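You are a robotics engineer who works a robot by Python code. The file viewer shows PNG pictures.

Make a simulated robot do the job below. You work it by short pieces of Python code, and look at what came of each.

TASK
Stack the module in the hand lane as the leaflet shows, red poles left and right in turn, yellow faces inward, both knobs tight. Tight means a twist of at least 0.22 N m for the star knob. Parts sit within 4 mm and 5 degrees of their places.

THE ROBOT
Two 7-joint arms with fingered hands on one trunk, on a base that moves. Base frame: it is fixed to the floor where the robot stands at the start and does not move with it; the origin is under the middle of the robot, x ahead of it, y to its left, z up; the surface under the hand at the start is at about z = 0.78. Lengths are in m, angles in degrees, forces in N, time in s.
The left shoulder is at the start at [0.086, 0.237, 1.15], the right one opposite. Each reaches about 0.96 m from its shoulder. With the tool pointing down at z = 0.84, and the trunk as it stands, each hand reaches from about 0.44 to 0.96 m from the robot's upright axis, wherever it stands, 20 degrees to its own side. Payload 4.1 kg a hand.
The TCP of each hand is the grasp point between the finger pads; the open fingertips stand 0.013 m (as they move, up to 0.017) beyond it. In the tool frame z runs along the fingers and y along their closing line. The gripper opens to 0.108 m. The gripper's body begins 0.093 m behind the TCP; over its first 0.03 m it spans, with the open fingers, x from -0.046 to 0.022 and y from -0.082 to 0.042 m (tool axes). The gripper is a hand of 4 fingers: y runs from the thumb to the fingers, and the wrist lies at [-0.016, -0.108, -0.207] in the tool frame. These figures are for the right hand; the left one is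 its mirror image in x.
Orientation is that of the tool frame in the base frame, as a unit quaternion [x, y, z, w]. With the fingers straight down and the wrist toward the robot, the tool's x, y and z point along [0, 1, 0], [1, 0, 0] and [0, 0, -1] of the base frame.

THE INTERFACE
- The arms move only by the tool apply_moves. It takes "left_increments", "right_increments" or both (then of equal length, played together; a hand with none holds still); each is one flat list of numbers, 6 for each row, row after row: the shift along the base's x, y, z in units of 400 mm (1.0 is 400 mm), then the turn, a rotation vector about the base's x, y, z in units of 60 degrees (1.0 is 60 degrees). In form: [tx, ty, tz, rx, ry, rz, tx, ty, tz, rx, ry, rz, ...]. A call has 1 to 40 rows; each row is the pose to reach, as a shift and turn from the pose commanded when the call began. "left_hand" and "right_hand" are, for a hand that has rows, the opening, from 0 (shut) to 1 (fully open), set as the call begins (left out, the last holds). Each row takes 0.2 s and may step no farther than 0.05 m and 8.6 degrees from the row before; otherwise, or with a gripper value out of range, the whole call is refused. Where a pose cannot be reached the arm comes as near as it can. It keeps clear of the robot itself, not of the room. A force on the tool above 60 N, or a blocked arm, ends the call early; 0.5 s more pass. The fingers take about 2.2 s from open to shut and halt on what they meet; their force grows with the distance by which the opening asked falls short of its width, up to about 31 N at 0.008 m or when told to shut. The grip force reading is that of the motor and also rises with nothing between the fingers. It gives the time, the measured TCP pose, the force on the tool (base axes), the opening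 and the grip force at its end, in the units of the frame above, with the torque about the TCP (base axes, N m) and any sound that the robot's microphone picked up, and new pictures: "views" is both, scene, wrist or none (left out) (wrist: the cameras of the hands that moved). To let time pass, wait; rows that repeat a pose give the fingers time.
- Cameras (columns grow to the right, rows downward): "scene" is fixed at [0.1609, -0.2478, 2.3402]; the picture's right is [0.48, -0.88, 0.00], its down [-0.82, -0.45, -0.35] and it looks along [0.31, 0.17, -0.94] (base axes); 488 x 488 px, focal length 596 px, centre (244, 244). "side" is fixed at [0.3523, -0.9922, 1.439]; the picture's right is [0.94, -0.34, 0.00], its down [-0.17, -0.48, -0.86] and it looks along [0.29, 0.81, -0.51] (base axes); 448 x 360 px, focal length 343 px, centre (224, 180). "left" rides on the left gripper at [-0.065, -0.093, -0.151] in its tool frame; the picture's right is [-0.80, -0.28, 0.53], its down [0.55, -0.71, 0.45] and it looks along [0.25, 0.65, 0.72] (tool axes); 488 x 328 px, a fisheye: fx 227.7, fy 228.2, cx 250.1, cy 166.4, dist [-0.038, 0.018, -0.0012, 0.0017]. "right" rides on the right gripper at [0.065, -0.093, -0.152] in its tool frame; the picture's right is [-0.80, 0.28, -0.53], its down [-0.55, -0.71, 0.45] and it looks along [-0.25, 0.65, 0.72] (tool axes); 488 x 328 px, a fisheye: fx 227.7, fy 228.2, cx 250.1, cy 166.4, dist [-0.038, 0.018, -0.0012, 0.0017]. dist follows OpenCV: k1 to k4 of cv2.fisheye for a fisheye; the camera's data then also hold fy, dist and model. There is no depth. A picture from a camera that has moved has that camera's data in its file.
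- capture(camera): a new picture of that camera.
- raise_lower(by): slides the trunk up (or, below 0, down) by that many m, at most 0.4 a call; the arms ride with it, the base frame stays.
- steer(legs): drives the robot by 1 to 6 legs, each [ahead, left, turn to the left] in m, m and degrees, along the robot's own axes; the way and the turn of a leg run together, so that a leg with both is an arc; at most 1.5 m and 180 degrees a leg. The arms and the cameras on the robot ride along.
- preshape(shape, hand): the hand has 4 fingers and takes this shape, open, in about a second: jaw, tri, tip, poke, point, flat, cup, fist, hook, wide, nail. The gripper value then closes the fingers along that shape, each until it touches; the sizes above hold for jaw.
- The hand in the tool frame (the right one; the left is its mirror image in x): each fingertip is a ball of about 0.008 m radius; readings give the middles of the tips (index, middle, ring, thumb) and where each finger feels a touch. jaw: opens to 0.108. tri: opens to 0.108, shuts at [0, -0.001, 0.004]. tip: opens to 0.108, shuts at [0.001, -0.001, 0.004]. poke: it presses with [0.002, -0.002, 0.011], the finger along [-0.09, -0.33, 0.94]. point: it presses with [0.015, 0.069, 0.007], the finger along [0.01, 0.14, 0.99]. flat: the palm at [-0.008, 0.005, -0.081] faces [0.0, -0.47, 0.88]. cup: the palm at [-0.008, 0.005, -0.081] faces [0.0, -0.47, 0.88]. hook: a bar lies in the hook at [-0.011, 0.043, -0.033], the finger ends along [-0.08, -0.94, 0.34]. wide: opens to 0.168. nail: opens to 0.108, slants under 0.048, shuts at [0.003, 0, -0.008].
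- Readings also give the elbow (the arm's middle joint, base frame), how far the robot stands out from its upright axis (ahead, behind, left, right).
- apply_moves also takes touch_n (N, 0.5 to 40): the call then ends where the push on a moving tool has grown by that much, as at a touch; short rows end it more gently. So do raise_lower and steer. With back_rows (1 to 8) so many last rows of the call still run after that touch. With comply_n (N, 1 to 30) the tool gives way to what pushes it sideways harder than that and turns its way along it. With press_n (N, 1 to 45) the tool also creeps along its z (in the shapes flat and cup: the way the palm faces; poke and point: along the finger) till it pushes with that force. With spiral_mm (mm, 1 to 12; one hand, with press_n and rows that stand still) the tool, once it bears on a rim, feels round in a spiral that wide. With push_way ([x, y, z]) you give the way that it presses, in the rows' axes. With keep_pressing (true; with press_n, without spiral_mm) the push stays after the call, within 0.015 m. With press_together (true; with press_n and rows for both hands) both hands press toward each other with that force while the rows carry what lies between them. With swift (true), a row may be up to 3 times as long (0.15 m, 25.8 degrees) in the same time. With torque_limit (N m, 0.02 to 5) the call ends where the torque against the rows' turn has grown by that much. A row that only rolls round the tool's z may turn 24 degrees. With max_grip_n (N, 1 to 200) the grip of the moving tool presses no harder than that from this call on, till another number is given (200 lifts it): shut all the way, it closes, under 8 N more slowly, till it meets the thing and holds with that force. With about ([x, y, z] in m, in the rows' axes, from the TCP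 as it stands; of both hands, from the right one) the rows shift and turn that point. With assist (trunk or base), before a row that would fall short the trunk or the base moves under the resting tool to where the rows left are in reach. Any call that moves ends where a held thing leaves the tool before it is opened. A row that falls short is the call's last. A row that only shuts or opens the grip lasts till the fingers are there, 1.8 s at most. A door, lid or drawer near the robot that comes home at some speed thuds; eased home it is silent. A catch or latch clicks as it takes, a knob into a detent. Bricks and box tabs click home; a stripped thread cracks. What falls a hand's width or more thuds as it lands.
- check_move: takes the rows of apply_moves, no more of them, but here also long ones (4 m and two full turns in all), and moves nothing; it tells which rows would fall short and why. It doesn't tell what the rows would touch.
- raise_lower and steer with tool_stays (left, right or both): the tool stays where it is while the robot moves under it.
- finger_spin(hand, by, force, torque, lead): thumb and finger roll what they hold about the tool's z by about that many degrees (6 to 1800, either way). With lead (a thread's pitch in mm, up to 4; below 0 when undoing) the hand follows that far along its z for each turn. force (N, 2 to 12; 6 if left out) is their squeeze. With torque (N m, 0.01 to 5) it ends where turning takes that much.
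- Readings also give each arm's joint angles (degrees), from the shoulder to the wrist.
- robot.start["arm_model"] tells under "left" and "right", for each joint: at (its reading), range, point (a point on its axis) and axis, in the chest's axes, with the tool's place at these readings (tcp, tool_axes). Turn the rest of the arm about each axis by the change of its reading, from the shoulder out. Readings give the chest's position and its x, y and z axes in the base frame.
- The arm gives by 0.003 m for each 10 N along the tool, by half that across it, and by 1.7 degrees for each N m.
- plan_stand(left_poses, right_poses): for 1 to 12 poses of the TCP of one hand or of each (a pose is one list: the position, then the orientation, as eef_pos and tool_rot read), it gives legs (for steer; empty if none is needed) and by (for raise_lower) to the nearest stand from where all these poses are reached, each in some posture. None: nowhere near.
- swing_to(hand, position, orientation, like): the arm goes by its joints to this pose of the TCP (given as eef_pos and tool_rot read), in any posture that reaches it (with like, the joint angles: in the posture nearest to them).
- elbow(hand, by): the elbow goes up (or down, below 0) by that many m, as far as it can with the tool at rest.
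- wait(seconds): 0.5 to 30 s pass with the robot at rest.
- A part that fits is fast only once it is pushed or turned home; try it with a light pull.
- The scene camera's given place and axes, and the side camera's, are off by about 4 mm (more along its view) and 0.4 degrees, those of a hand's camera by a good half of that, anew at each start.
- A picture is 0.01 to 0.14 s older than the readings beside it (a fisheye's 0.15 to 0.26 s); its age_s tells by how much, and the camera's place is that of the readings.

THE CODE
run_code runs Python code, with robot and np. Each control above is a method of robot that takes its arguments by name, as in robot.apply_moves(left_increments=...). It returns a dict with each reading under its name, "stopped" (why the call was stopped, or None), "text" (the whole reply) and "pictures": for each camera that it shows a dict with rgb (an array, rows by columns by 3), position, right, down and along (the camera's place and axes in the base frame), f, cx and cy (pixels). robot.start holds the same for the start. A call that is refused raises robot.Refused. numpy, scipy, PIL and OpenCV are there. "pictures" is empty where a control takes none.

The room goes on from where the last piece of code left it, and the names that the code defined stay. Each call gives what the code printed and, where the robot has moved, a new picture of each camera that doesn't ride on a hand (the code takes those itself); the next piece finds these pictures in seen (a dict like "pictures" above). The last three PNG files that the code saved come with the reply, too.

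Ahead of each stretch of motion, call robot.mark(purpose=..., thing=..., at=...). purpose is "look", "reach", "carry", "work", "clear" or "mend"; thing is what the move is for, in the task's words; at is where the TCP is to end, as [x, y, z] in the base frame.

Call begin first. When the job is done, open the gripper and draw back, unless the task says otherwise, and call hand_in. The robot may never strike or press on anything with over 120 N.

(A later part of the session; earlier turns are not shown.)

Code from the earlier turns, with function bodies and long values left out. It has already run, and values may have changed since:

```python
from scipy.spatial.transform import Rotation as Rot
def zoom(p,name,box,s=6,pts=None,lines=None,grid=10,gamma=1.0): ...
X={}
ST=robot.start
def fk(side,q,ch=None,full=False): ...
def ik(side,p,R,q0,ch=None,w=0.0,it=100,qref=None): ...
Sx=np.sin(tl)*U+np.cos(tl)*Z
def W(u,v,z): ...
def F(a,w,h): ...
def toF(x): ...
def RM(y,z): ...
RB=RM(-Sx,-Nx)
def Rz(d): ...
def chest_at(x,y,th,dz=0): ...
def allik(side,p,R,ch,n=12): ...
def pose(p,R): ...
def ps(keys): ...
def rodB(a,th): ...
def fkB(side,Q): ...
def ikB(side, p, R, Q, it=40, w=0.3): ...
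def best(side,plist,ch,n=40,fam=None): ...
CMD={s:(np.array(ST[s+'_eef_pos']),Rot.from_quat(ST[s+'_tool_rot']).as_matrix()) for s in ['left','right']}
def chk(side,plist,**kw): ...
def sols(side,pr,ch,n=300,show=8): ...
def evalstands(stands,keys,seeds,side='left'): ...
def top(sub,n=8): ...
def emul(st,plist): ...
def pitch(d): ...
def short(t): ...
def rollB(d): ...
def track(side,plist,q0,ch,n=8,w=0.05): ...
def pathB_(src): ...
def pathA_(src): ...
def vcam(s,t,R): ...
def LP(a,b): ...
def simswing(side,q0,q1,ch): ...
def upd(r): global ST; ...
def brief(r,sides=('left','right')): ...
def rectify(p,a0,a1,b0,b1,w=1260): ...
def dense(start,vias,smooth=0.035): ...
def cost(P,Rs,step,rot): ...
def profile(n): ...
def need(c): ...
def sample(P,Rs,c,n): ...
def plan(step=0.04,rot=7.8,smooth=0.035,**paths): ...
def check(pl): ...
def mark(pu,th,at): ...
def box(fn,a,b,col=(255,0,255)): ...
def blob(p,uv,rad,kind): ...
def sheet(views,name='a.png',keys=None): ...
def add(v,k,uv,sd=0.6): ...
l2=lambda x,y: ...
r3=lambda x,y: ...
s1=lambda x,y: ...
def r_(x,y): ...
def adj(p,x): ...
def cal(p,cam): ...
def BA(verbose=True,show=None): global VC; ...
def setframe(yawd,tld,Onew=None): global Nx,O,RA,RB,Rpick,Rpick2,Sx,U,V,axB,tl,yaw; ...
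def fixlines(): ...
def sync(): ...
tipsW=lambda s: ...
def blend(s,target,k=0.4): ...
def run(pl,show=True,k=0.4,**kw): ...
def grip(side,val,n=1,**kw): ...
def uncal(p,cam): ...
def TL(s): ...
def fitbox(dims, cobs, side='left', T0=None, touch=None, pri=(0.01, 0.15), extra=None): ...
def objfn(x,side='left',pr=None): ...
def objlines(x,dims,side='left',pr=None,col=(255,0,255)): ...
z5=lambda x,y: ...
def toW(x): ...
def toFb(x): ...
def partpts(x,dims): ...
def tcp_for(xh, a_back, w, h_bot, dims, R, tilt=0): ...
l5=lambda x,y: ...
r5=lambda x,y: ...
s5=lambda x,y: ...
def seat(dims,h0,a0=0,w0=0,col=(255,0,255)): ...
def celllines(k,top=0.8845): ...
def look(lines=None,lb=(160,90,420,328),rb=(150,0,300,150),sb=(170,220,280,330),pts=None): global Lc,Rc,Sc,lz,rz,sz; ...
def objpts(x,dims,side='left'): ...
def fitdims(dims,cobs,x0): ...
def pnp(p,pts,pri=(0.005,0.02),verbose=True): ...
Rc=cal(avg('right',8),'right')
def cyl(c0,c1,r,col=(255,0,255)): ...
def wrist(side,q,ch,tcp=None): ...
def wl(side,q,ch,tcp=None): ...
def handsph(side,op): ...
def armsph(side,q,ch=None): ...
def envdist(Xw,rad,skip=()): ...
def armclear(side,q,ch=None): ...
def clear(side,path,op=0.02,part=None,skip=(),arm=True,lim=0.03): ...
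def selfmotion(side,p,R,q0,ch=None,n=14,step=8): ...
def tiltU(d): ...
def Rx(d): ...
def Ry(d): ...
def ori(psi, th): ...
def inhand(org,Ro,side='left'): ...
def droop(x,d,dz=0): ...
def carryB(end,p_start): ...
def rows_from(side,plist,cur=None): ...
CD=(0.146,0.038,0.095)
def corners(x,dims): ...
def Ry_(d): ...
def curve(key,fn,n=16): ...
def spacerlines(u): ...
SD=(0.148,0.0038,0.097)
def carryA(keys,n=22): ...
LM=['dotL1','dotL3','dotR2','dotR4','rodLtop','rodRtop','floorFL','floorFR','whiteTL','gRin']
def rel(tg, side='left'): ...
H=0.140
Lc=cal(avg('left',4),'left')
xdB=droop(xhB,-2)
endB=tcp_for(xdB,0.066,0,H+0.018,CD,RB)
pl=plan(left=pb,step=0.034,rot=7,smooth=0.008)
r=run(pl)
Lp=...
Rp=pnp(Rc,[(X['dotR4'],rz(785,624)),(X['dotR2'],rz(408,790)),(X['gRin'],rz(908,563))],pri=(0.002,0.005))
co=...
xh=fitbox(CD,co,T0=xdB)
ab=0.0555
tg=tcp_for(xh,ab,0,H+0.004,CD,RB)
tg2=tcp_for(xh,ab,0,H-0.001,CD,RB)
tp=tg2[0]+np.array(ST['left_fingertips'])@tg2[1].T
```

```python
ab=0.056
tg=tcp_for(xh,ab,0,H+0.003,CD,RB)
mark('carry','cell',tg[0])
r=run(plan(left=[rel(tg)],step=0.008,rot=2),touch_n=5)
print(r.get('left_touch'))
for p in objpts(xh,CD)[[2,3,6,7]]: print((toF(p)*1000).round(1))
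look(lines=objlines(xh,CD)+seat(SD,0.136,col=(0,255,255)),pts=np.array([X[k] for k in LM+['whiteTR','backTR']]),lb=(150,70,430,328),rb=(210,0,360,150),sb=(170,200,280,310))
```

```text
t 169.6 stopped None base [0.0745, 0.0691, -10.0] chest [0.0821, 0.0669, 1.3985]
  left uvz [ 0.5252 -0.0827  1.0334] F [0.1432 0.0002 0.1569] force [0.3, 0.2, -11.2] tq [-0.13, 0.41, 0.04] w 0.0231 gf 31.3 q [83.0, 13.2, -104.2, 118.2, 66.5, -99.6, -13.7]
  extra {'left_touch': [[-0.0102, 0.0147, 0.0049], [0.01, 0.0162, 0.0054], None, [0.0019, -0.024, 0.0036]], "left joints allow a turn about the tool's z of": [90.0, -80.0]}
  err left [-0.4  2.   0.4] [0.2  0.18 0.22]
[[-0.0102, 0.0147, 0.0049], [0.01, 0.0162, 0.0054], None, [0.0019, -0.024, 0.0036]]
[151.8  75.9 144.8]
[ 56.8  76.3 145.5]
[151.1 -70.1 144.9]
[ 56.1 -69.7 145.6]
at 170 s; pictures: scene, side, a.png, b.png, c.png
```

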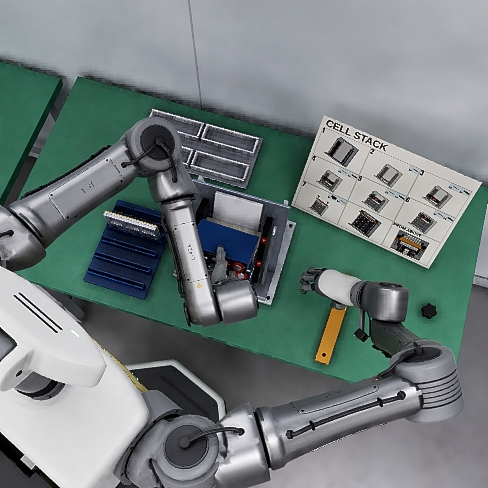

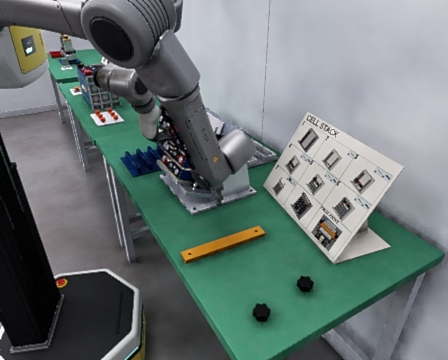

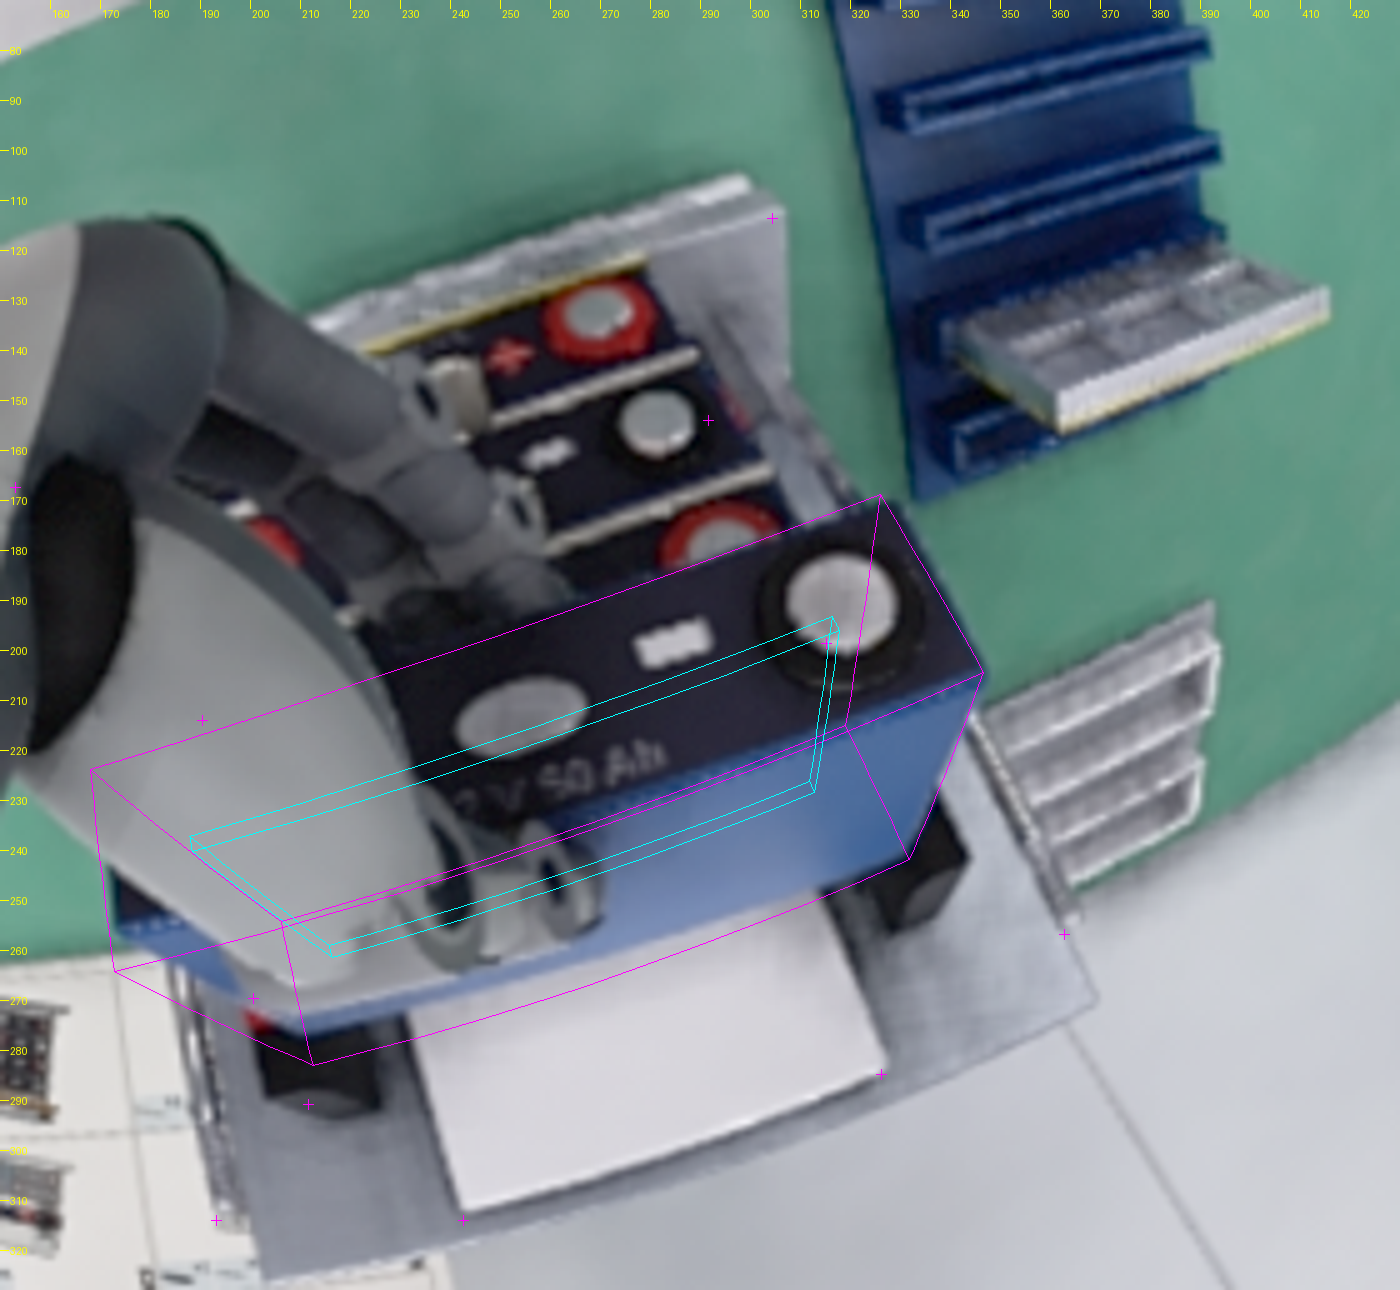

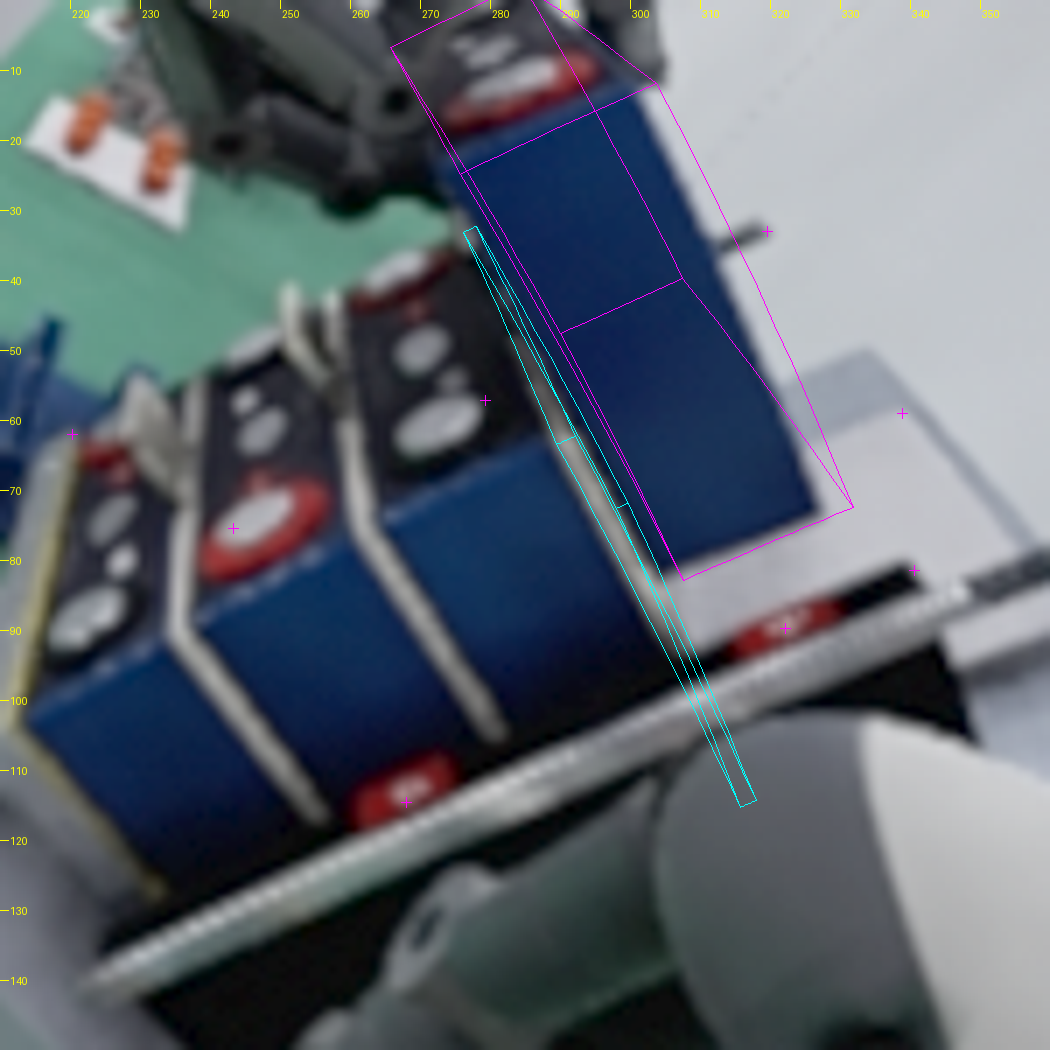

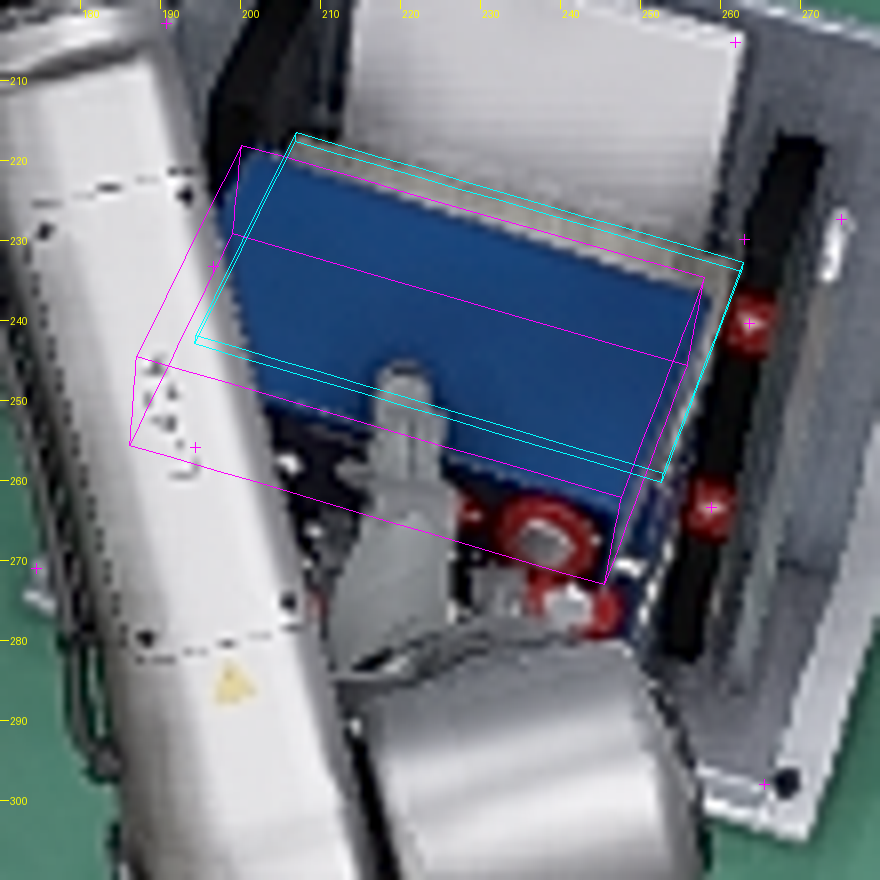

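```python
Lp=pnp(Lc,[(X['whiteTL'],lz(889,1067)),(X['whiteTR'],lz(464,1212)),(X['floorFL'],lz(784,210)),(X['rodLtop'],lz(1073,921)),(X['backTR'],lz(264,1284))])
Rp=pnp(Rc,[(X['dotR4'],rz(785,624)),(X['dotR2'],rz(408,790)),(X['gRin'],rz(908,563)),(X['rodLtop'],rz(764,228))],pri=(0.002,0.005))
co=[(Lp,(-1,1,0),*lz(890,500)),(Lp,(-1,-1,0),*lz(986,677)),(Lp,(-1,-1,1),*lz(914,846)),(Lp,(1,-1,0),*lz(116,937)),(Lp,(1,-1,1),*lz(304,1036)),
 (Rp,(1,1,1),*rz(657,578)),(Rp,(1,-1,1),*rz(824,515)),(Rp,(1,1,0),*rz(428,155)),(Rp,(1,-1,0),*rz(628,68)),
 (Sc,(-1,-1,1),*sz(247,148)),(Sc,(1,-1,1),*sz(711,296))]
xh=fitbox(CD,co,T0=xh)
for p in objpts(xh,CD): print((toF(p)*1000).round(1))
zoom(Lp,'a.png',(150,70,430,328),5,gamma=0.6,lines=objlines(xh,CD),pts=np.array([X[k] for k in LM+['whiteTR','backTR']]))
zoom(Rp,'b.png',(210,0,360,150),7,gamma=0.6,lines=objlines(xh,CD))
zoom(Sc,'c.png',(170,200,280,310),8,gamma=0.6,lines=objlines(xh,CD))
```

```text
cam shift (a,w,h) mm [-2.2 -0.4  4.1] rot deg [ 0.59  0.4  -0.32] res [ 0.  -0.2  0.8 -0.5 -0.2 -0.1 -0.1  0.5 -0.6  0.3]
cam shift (a,w,h) mm [ 0.3 -2.1 -0.4] rot deg [-0.   -0.05 -0.12] res [-0.3 -0.4 -0.3  0.6  0.4 -0.   0.2 -0.1]
in hand mm [-5.6 -7.7 -6.6] deg [-2.9  23.03  3.62] sd [0.3 0.3 0.5] [0.24 0.27 0.19] res [ 3.  -4.3  2.7 -1.5 -3.9  3.  -2.  -1.8 -1.3 -2.  -0.8 -0.3  1.3 -1.1  4.   1.8  4.   2.9  1.5 -1.1 -0.3 -0.1]
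[149.5  75.4 185.6]
[ 54.6  73.4 183.1]
[150.5  76.7 147.6]
[ 55.6  74.7 145.1]
[152.7 -70.5 180.9]
[ 57.8 -72.4 178.3]
[153.7 -69.2 142.9]
[ 58.7 -71.2 140.4]
at 170 s; pictures: a.png, b.png, c.png
```

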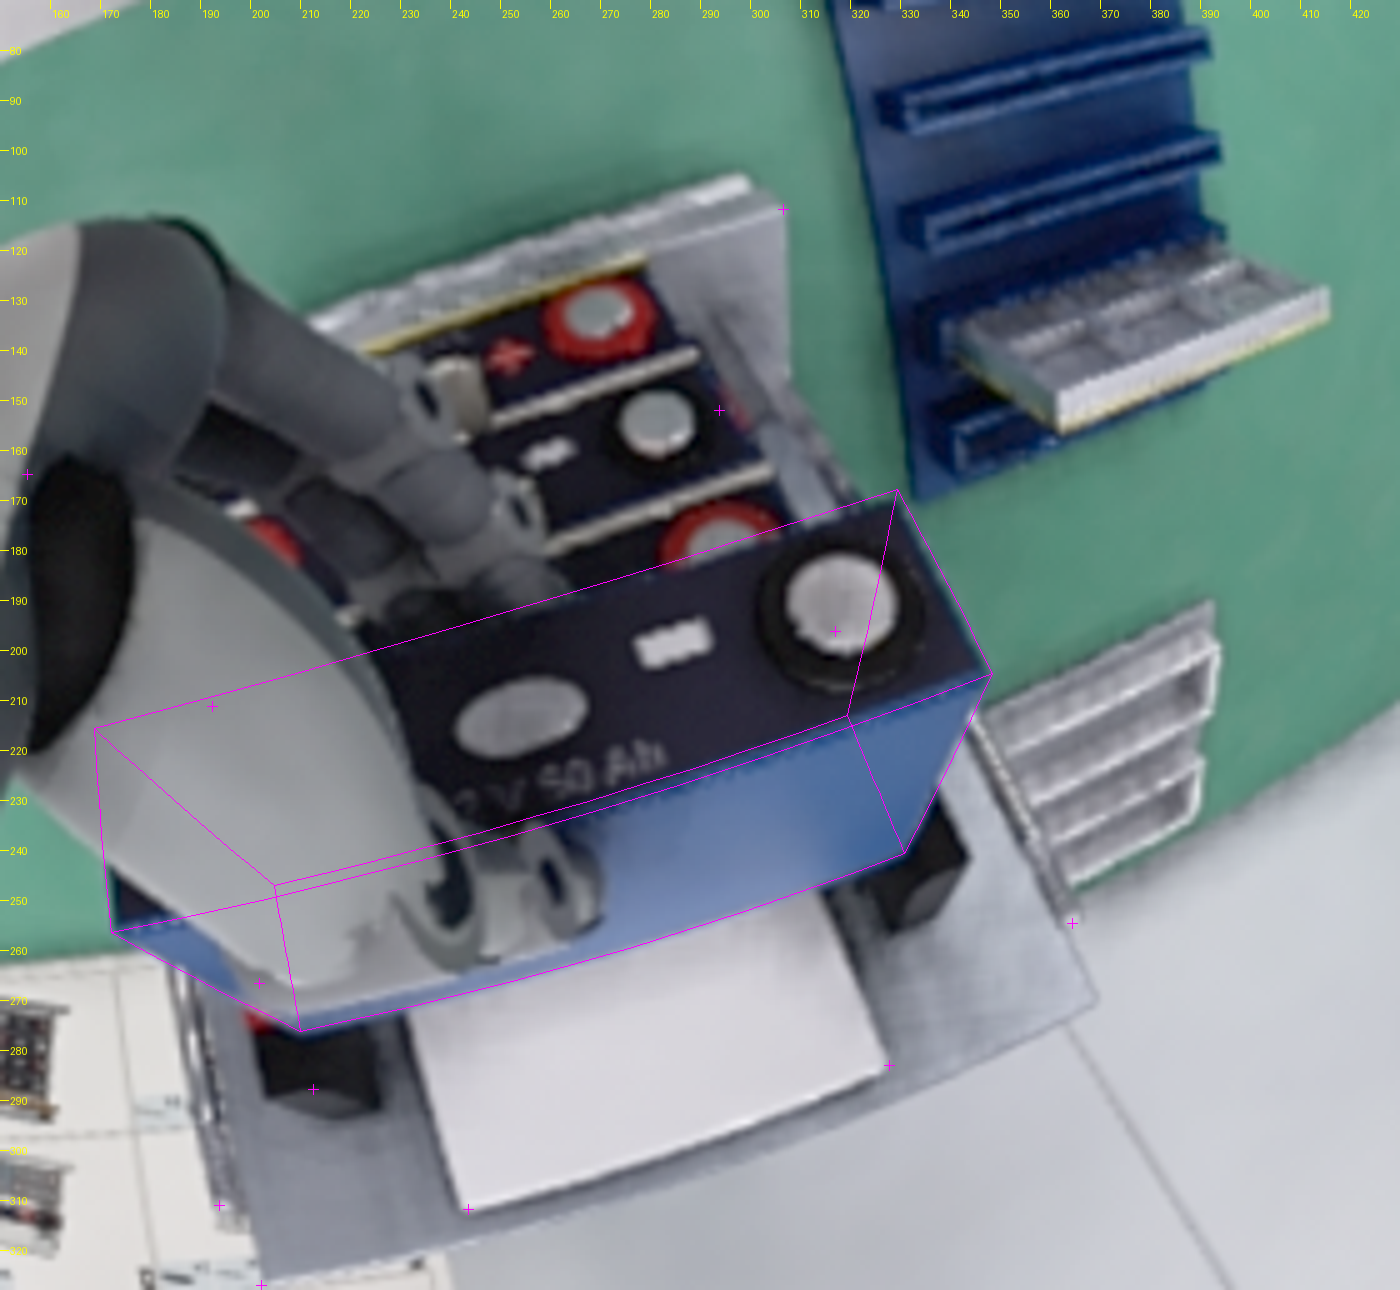

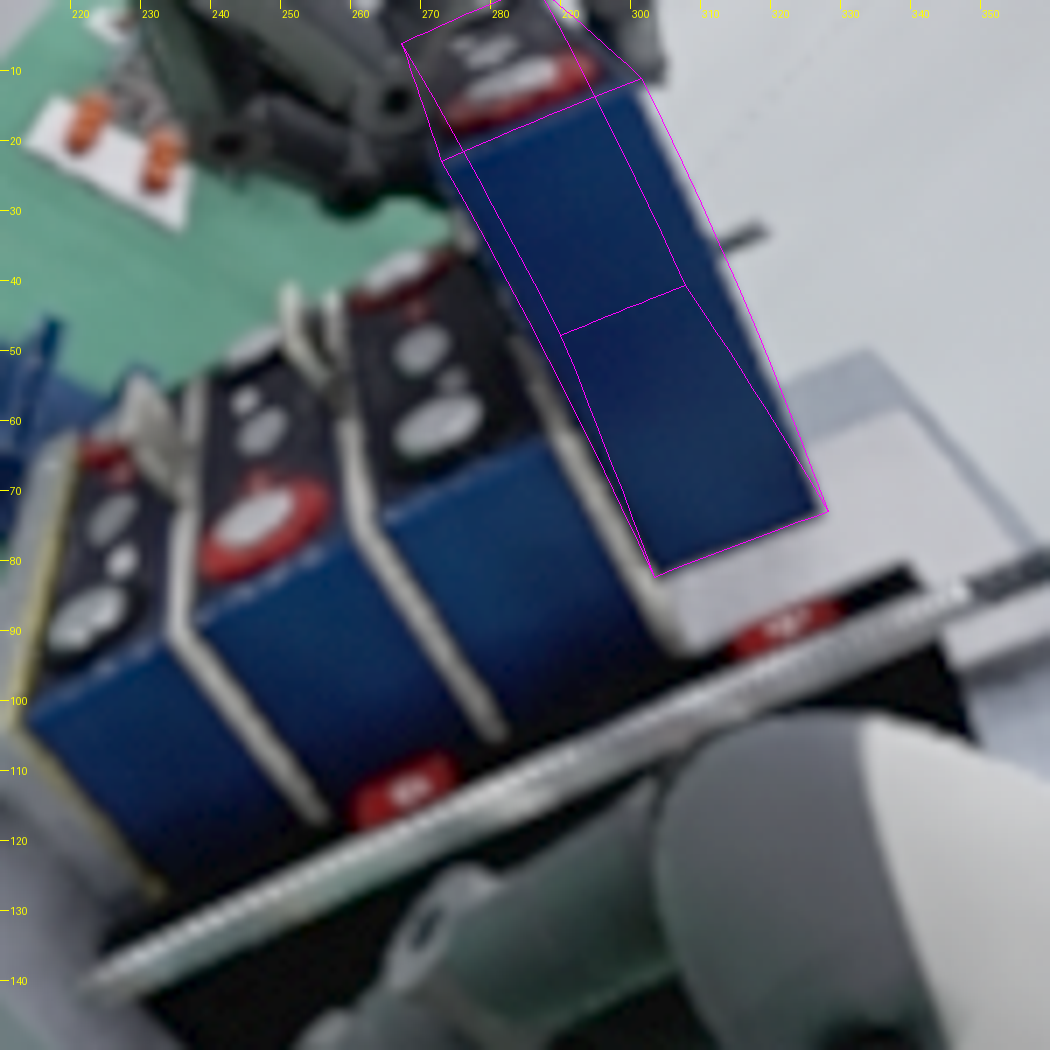

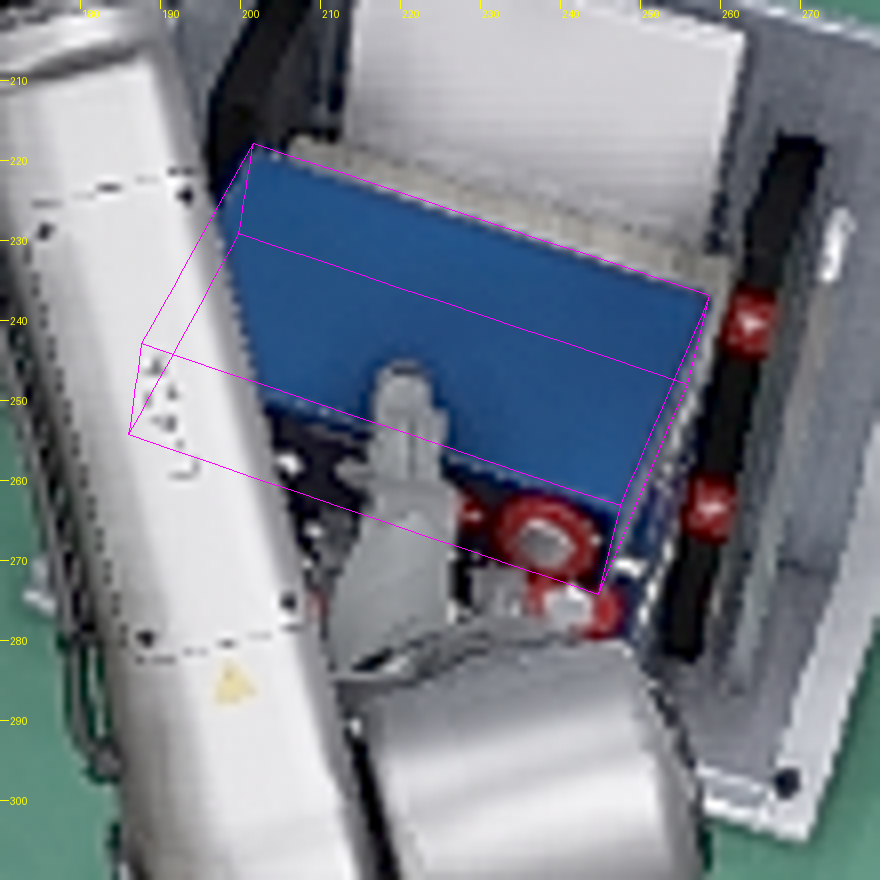

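```python
t1=tcp_for(xh,0.0555,0,H+0.0015,CD,RB);t2=tcp_for(xh,0.0555,0,H-0.005,CD,RB)
tp=t2[0]+np.array(ST['left_fingertips'])@t2[1].T;print([(toF(t)*1000).round(1) for t in tp])
c1,c2_=rel(t1),rel(t2)
mid=(0.5*(c1[0]+c2_[0]),c1[1])
p,R=CMD['left'];half=(0.5*(p+c1[0]),Rot.from_rotvec(0.5*Rot.from_matrix(c1[1]@R.T).as_rotvec()).as_matrix()@R)
rows=[half,c1,(c1[0]*2/3+c2_[0]/3,c1[1]),(c1[0]/3+c2_[0]*2/3,c1[1]),c2_]
r=run({'left':rows},touch_n=6)
print(r.get('left_touch'))
for p in objpts(xh,CD)[[2,3,6,7]]: print((toF(p)*1000).round(1))
look(lines=objlines(xh,CD)+seat(SD,0.136,col=(0,255,255)),pts=np.array([X[k] for k in LM+['whiteTR','backTR']]),lb=(150,70,430,328),rb=(210,0,360,150),sb=(170,200,280,310))
```

```text
[array([141.2,   7.8, 127.4]), array([132.6, -11.4, 128.6]), array([197.1, -56.7, 149.8]), array([140. ,  -2.1, 176.3])]
t 171.3 stopped stopped in row 5 (left hand): the force on the tool changed by as much as was asked; the commanded pose now lies on the row's line, as far along as the tool got base [0.0745, 0.0692, -10.0] chest [0.0821, 0.067, 1.3985]
  left uvz [ 0.5231 -0.0871  1.0274] F [ 0.1426 -0.0042  0.1505] force [2.1, 0.7, -6.9] tq [0.07, 0.29, -0.05] w 0.0233 gf 30.9 q [82.4, 11.9, -105.0, 116.9, 65.3, -100.4, -11.0]
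  extra {'left_touch': [[-0.0097, 0.0147, 0.0037], [0.0095, 0.0155, 0.0048], None, [0.0026, -0.0239, 0.0028]], "left joints allow a turn about the tool's z of": [90.0, -70.0], 'stopped in row 5 (left hand)': "the force on the tool changed by as much as was asked; the commanded pose now lies on the row's line, as far along as the tool got"}
  err left [0.7 0.1 3.8] [ 0.28 -0.46 -0.26]
[[-0.0097, 0.0147, 0.0037], [0.0095, 0.0155, 0.0048], None, [0.0026, -0.0239, 0.0028]]
[150.8  71.9 138.8]
[ 55.8  71.3 139.8]
[151.6 -74.1 138.2]
[ 56.6 -74.7 139.2]
at 171 s; pictures: scene, side, a.png, b.png, c.png
```

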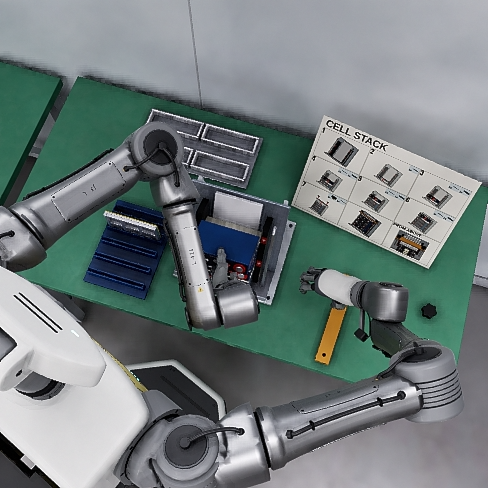

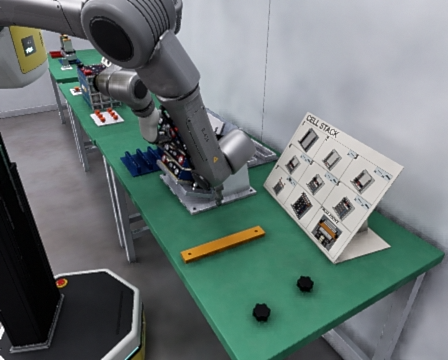

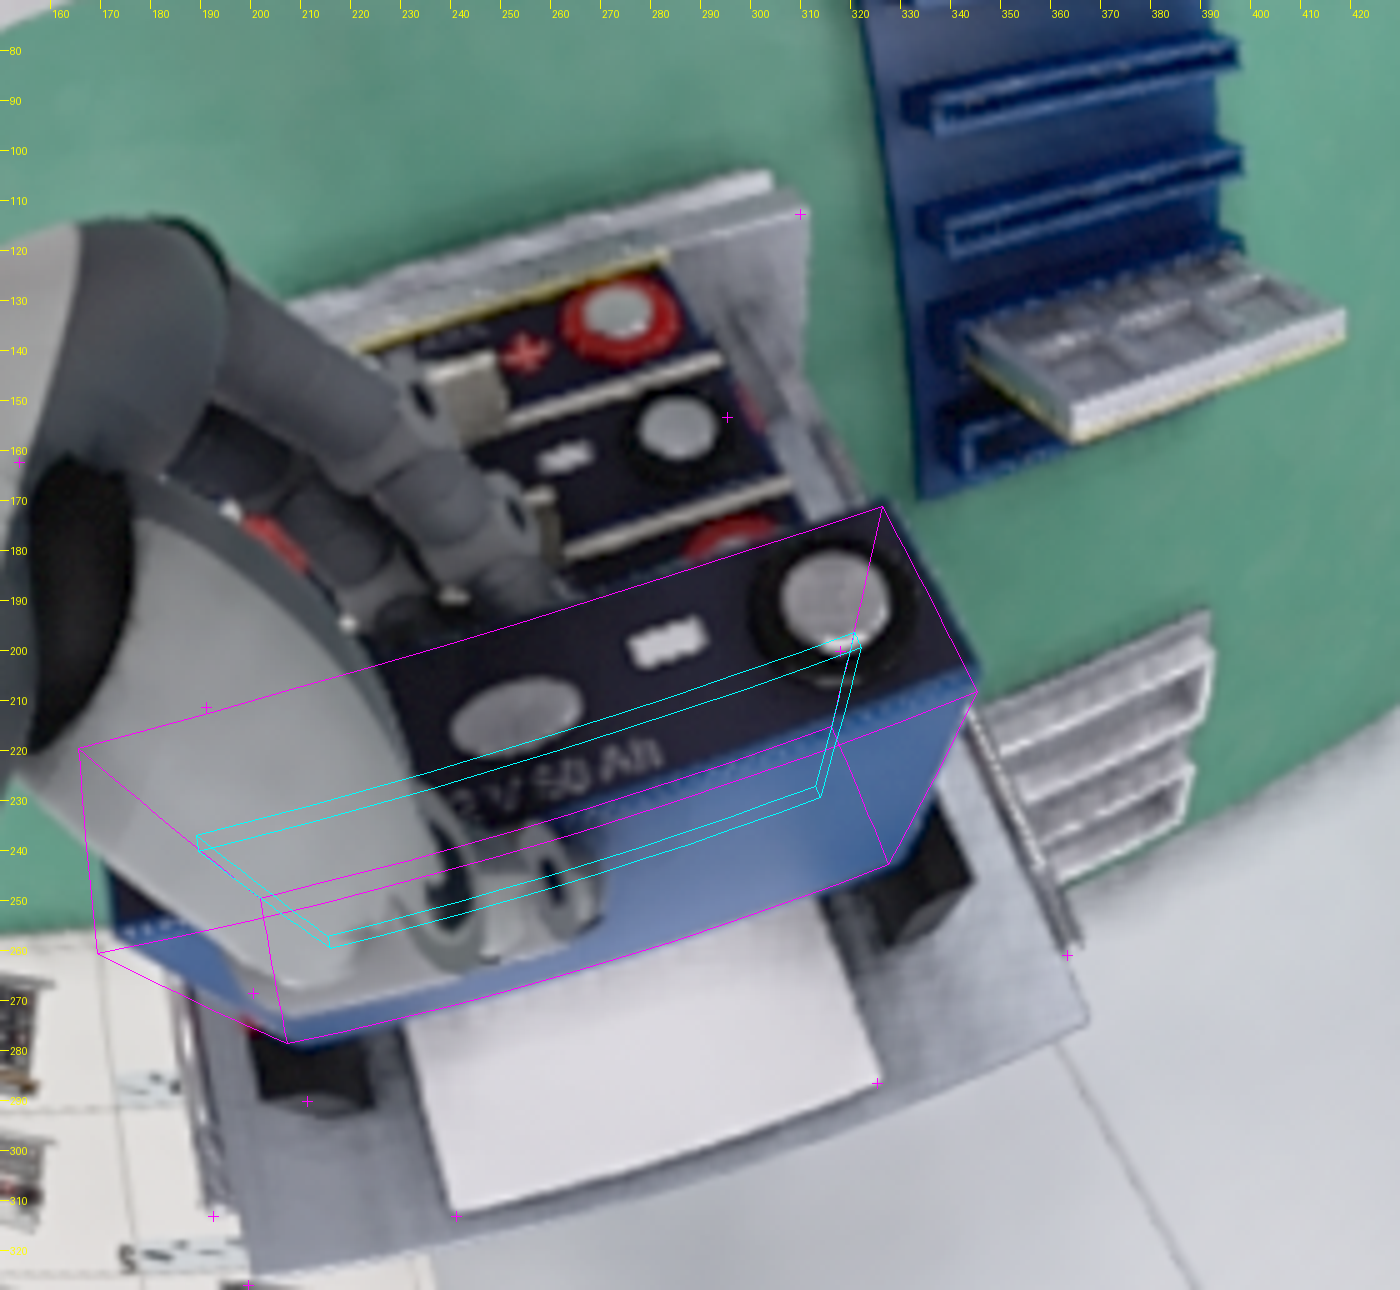

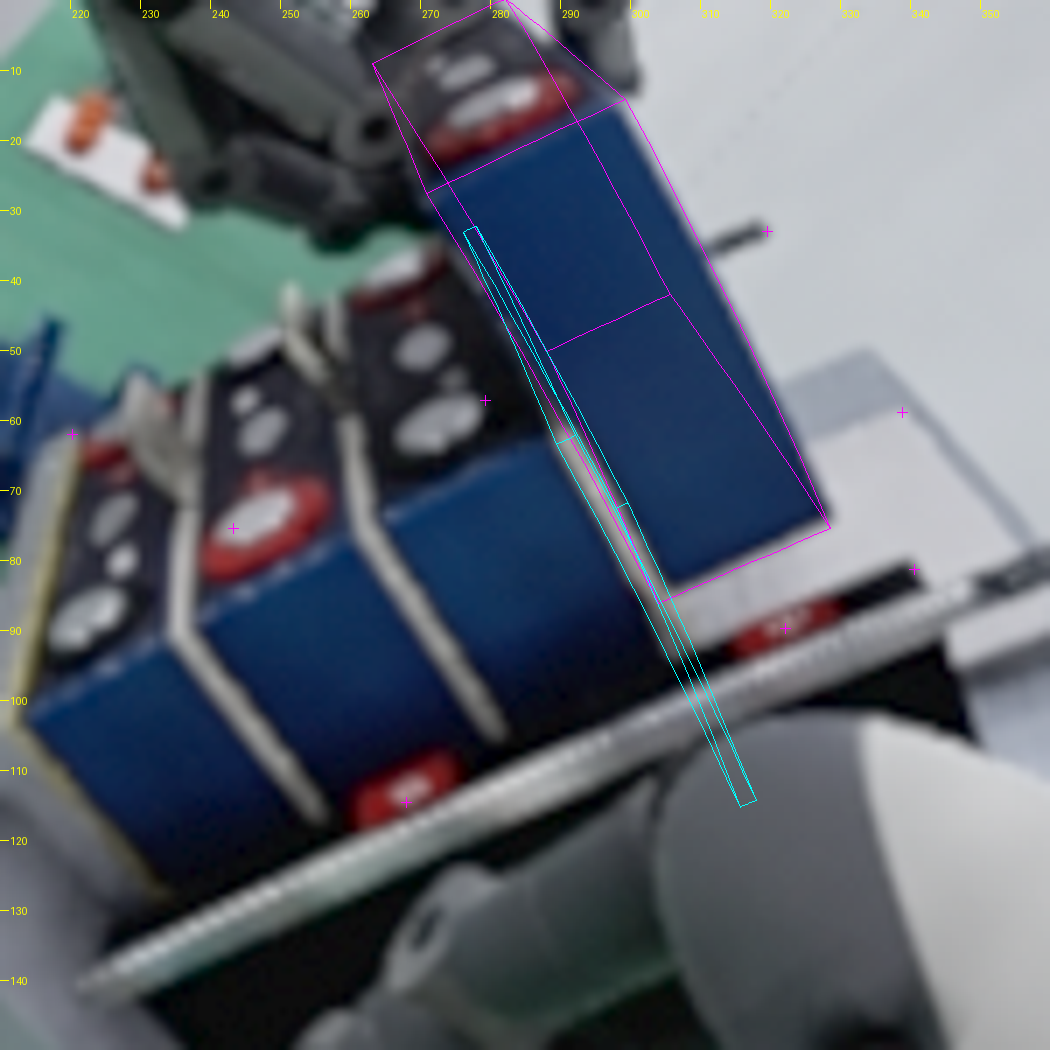

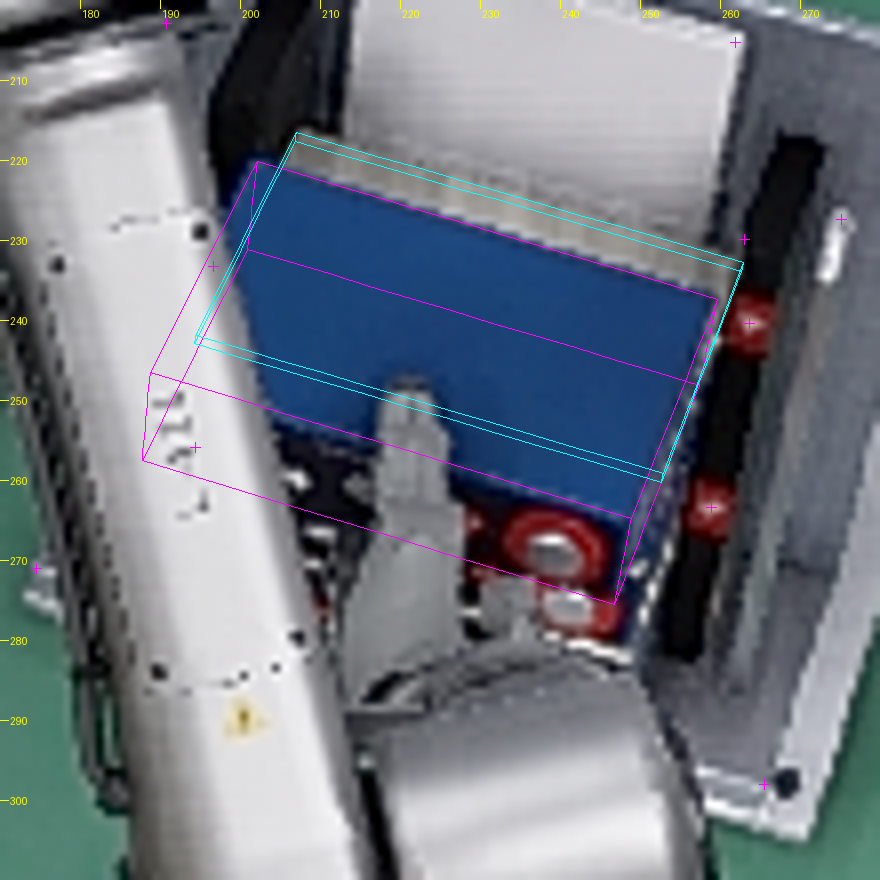

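```python
p,R=CMD['left']
mark('clear','cell',p+0.002*Sx)
r=run({'left':[(p+0.001*Sx,R),(p+0.002*Sx,R),(p+0.002*Sx,R)]},left_hand=0.42)
look(lines=seat(CD,0.140),pts=np.array([X[k] for k in LM+['whiteTR','backTR']]),lb=(150,70,430,328),rb=(210,0,360,150),sb=(170,200,280,310))
```

```text
t 173.5 stopped None base [0.0745, 0.0692, -10.0] chest [0.08, 0.0676, 1.3987]
  left uvz [ 0.5245 -0.0878  1.0286] F [ 0.1418 -0.0049  0.1522] force [-0.5, -0.8, -0.6] tq [-0.02, 0.05, -0.01] w 0.0454 gf 0.0 q [82.5, 12.2, -104.8, 117.0, 65.2, -100.0, -11.4]
  extra {"left joints allow a turn about the tool's z of": [90.0, -70.0]}
  err left [ 0.7 -0.6 -0.6] [-0.18  0.12  0.21]
at 174 s; pictures: scene, side, a.png, b.png, c.png
```

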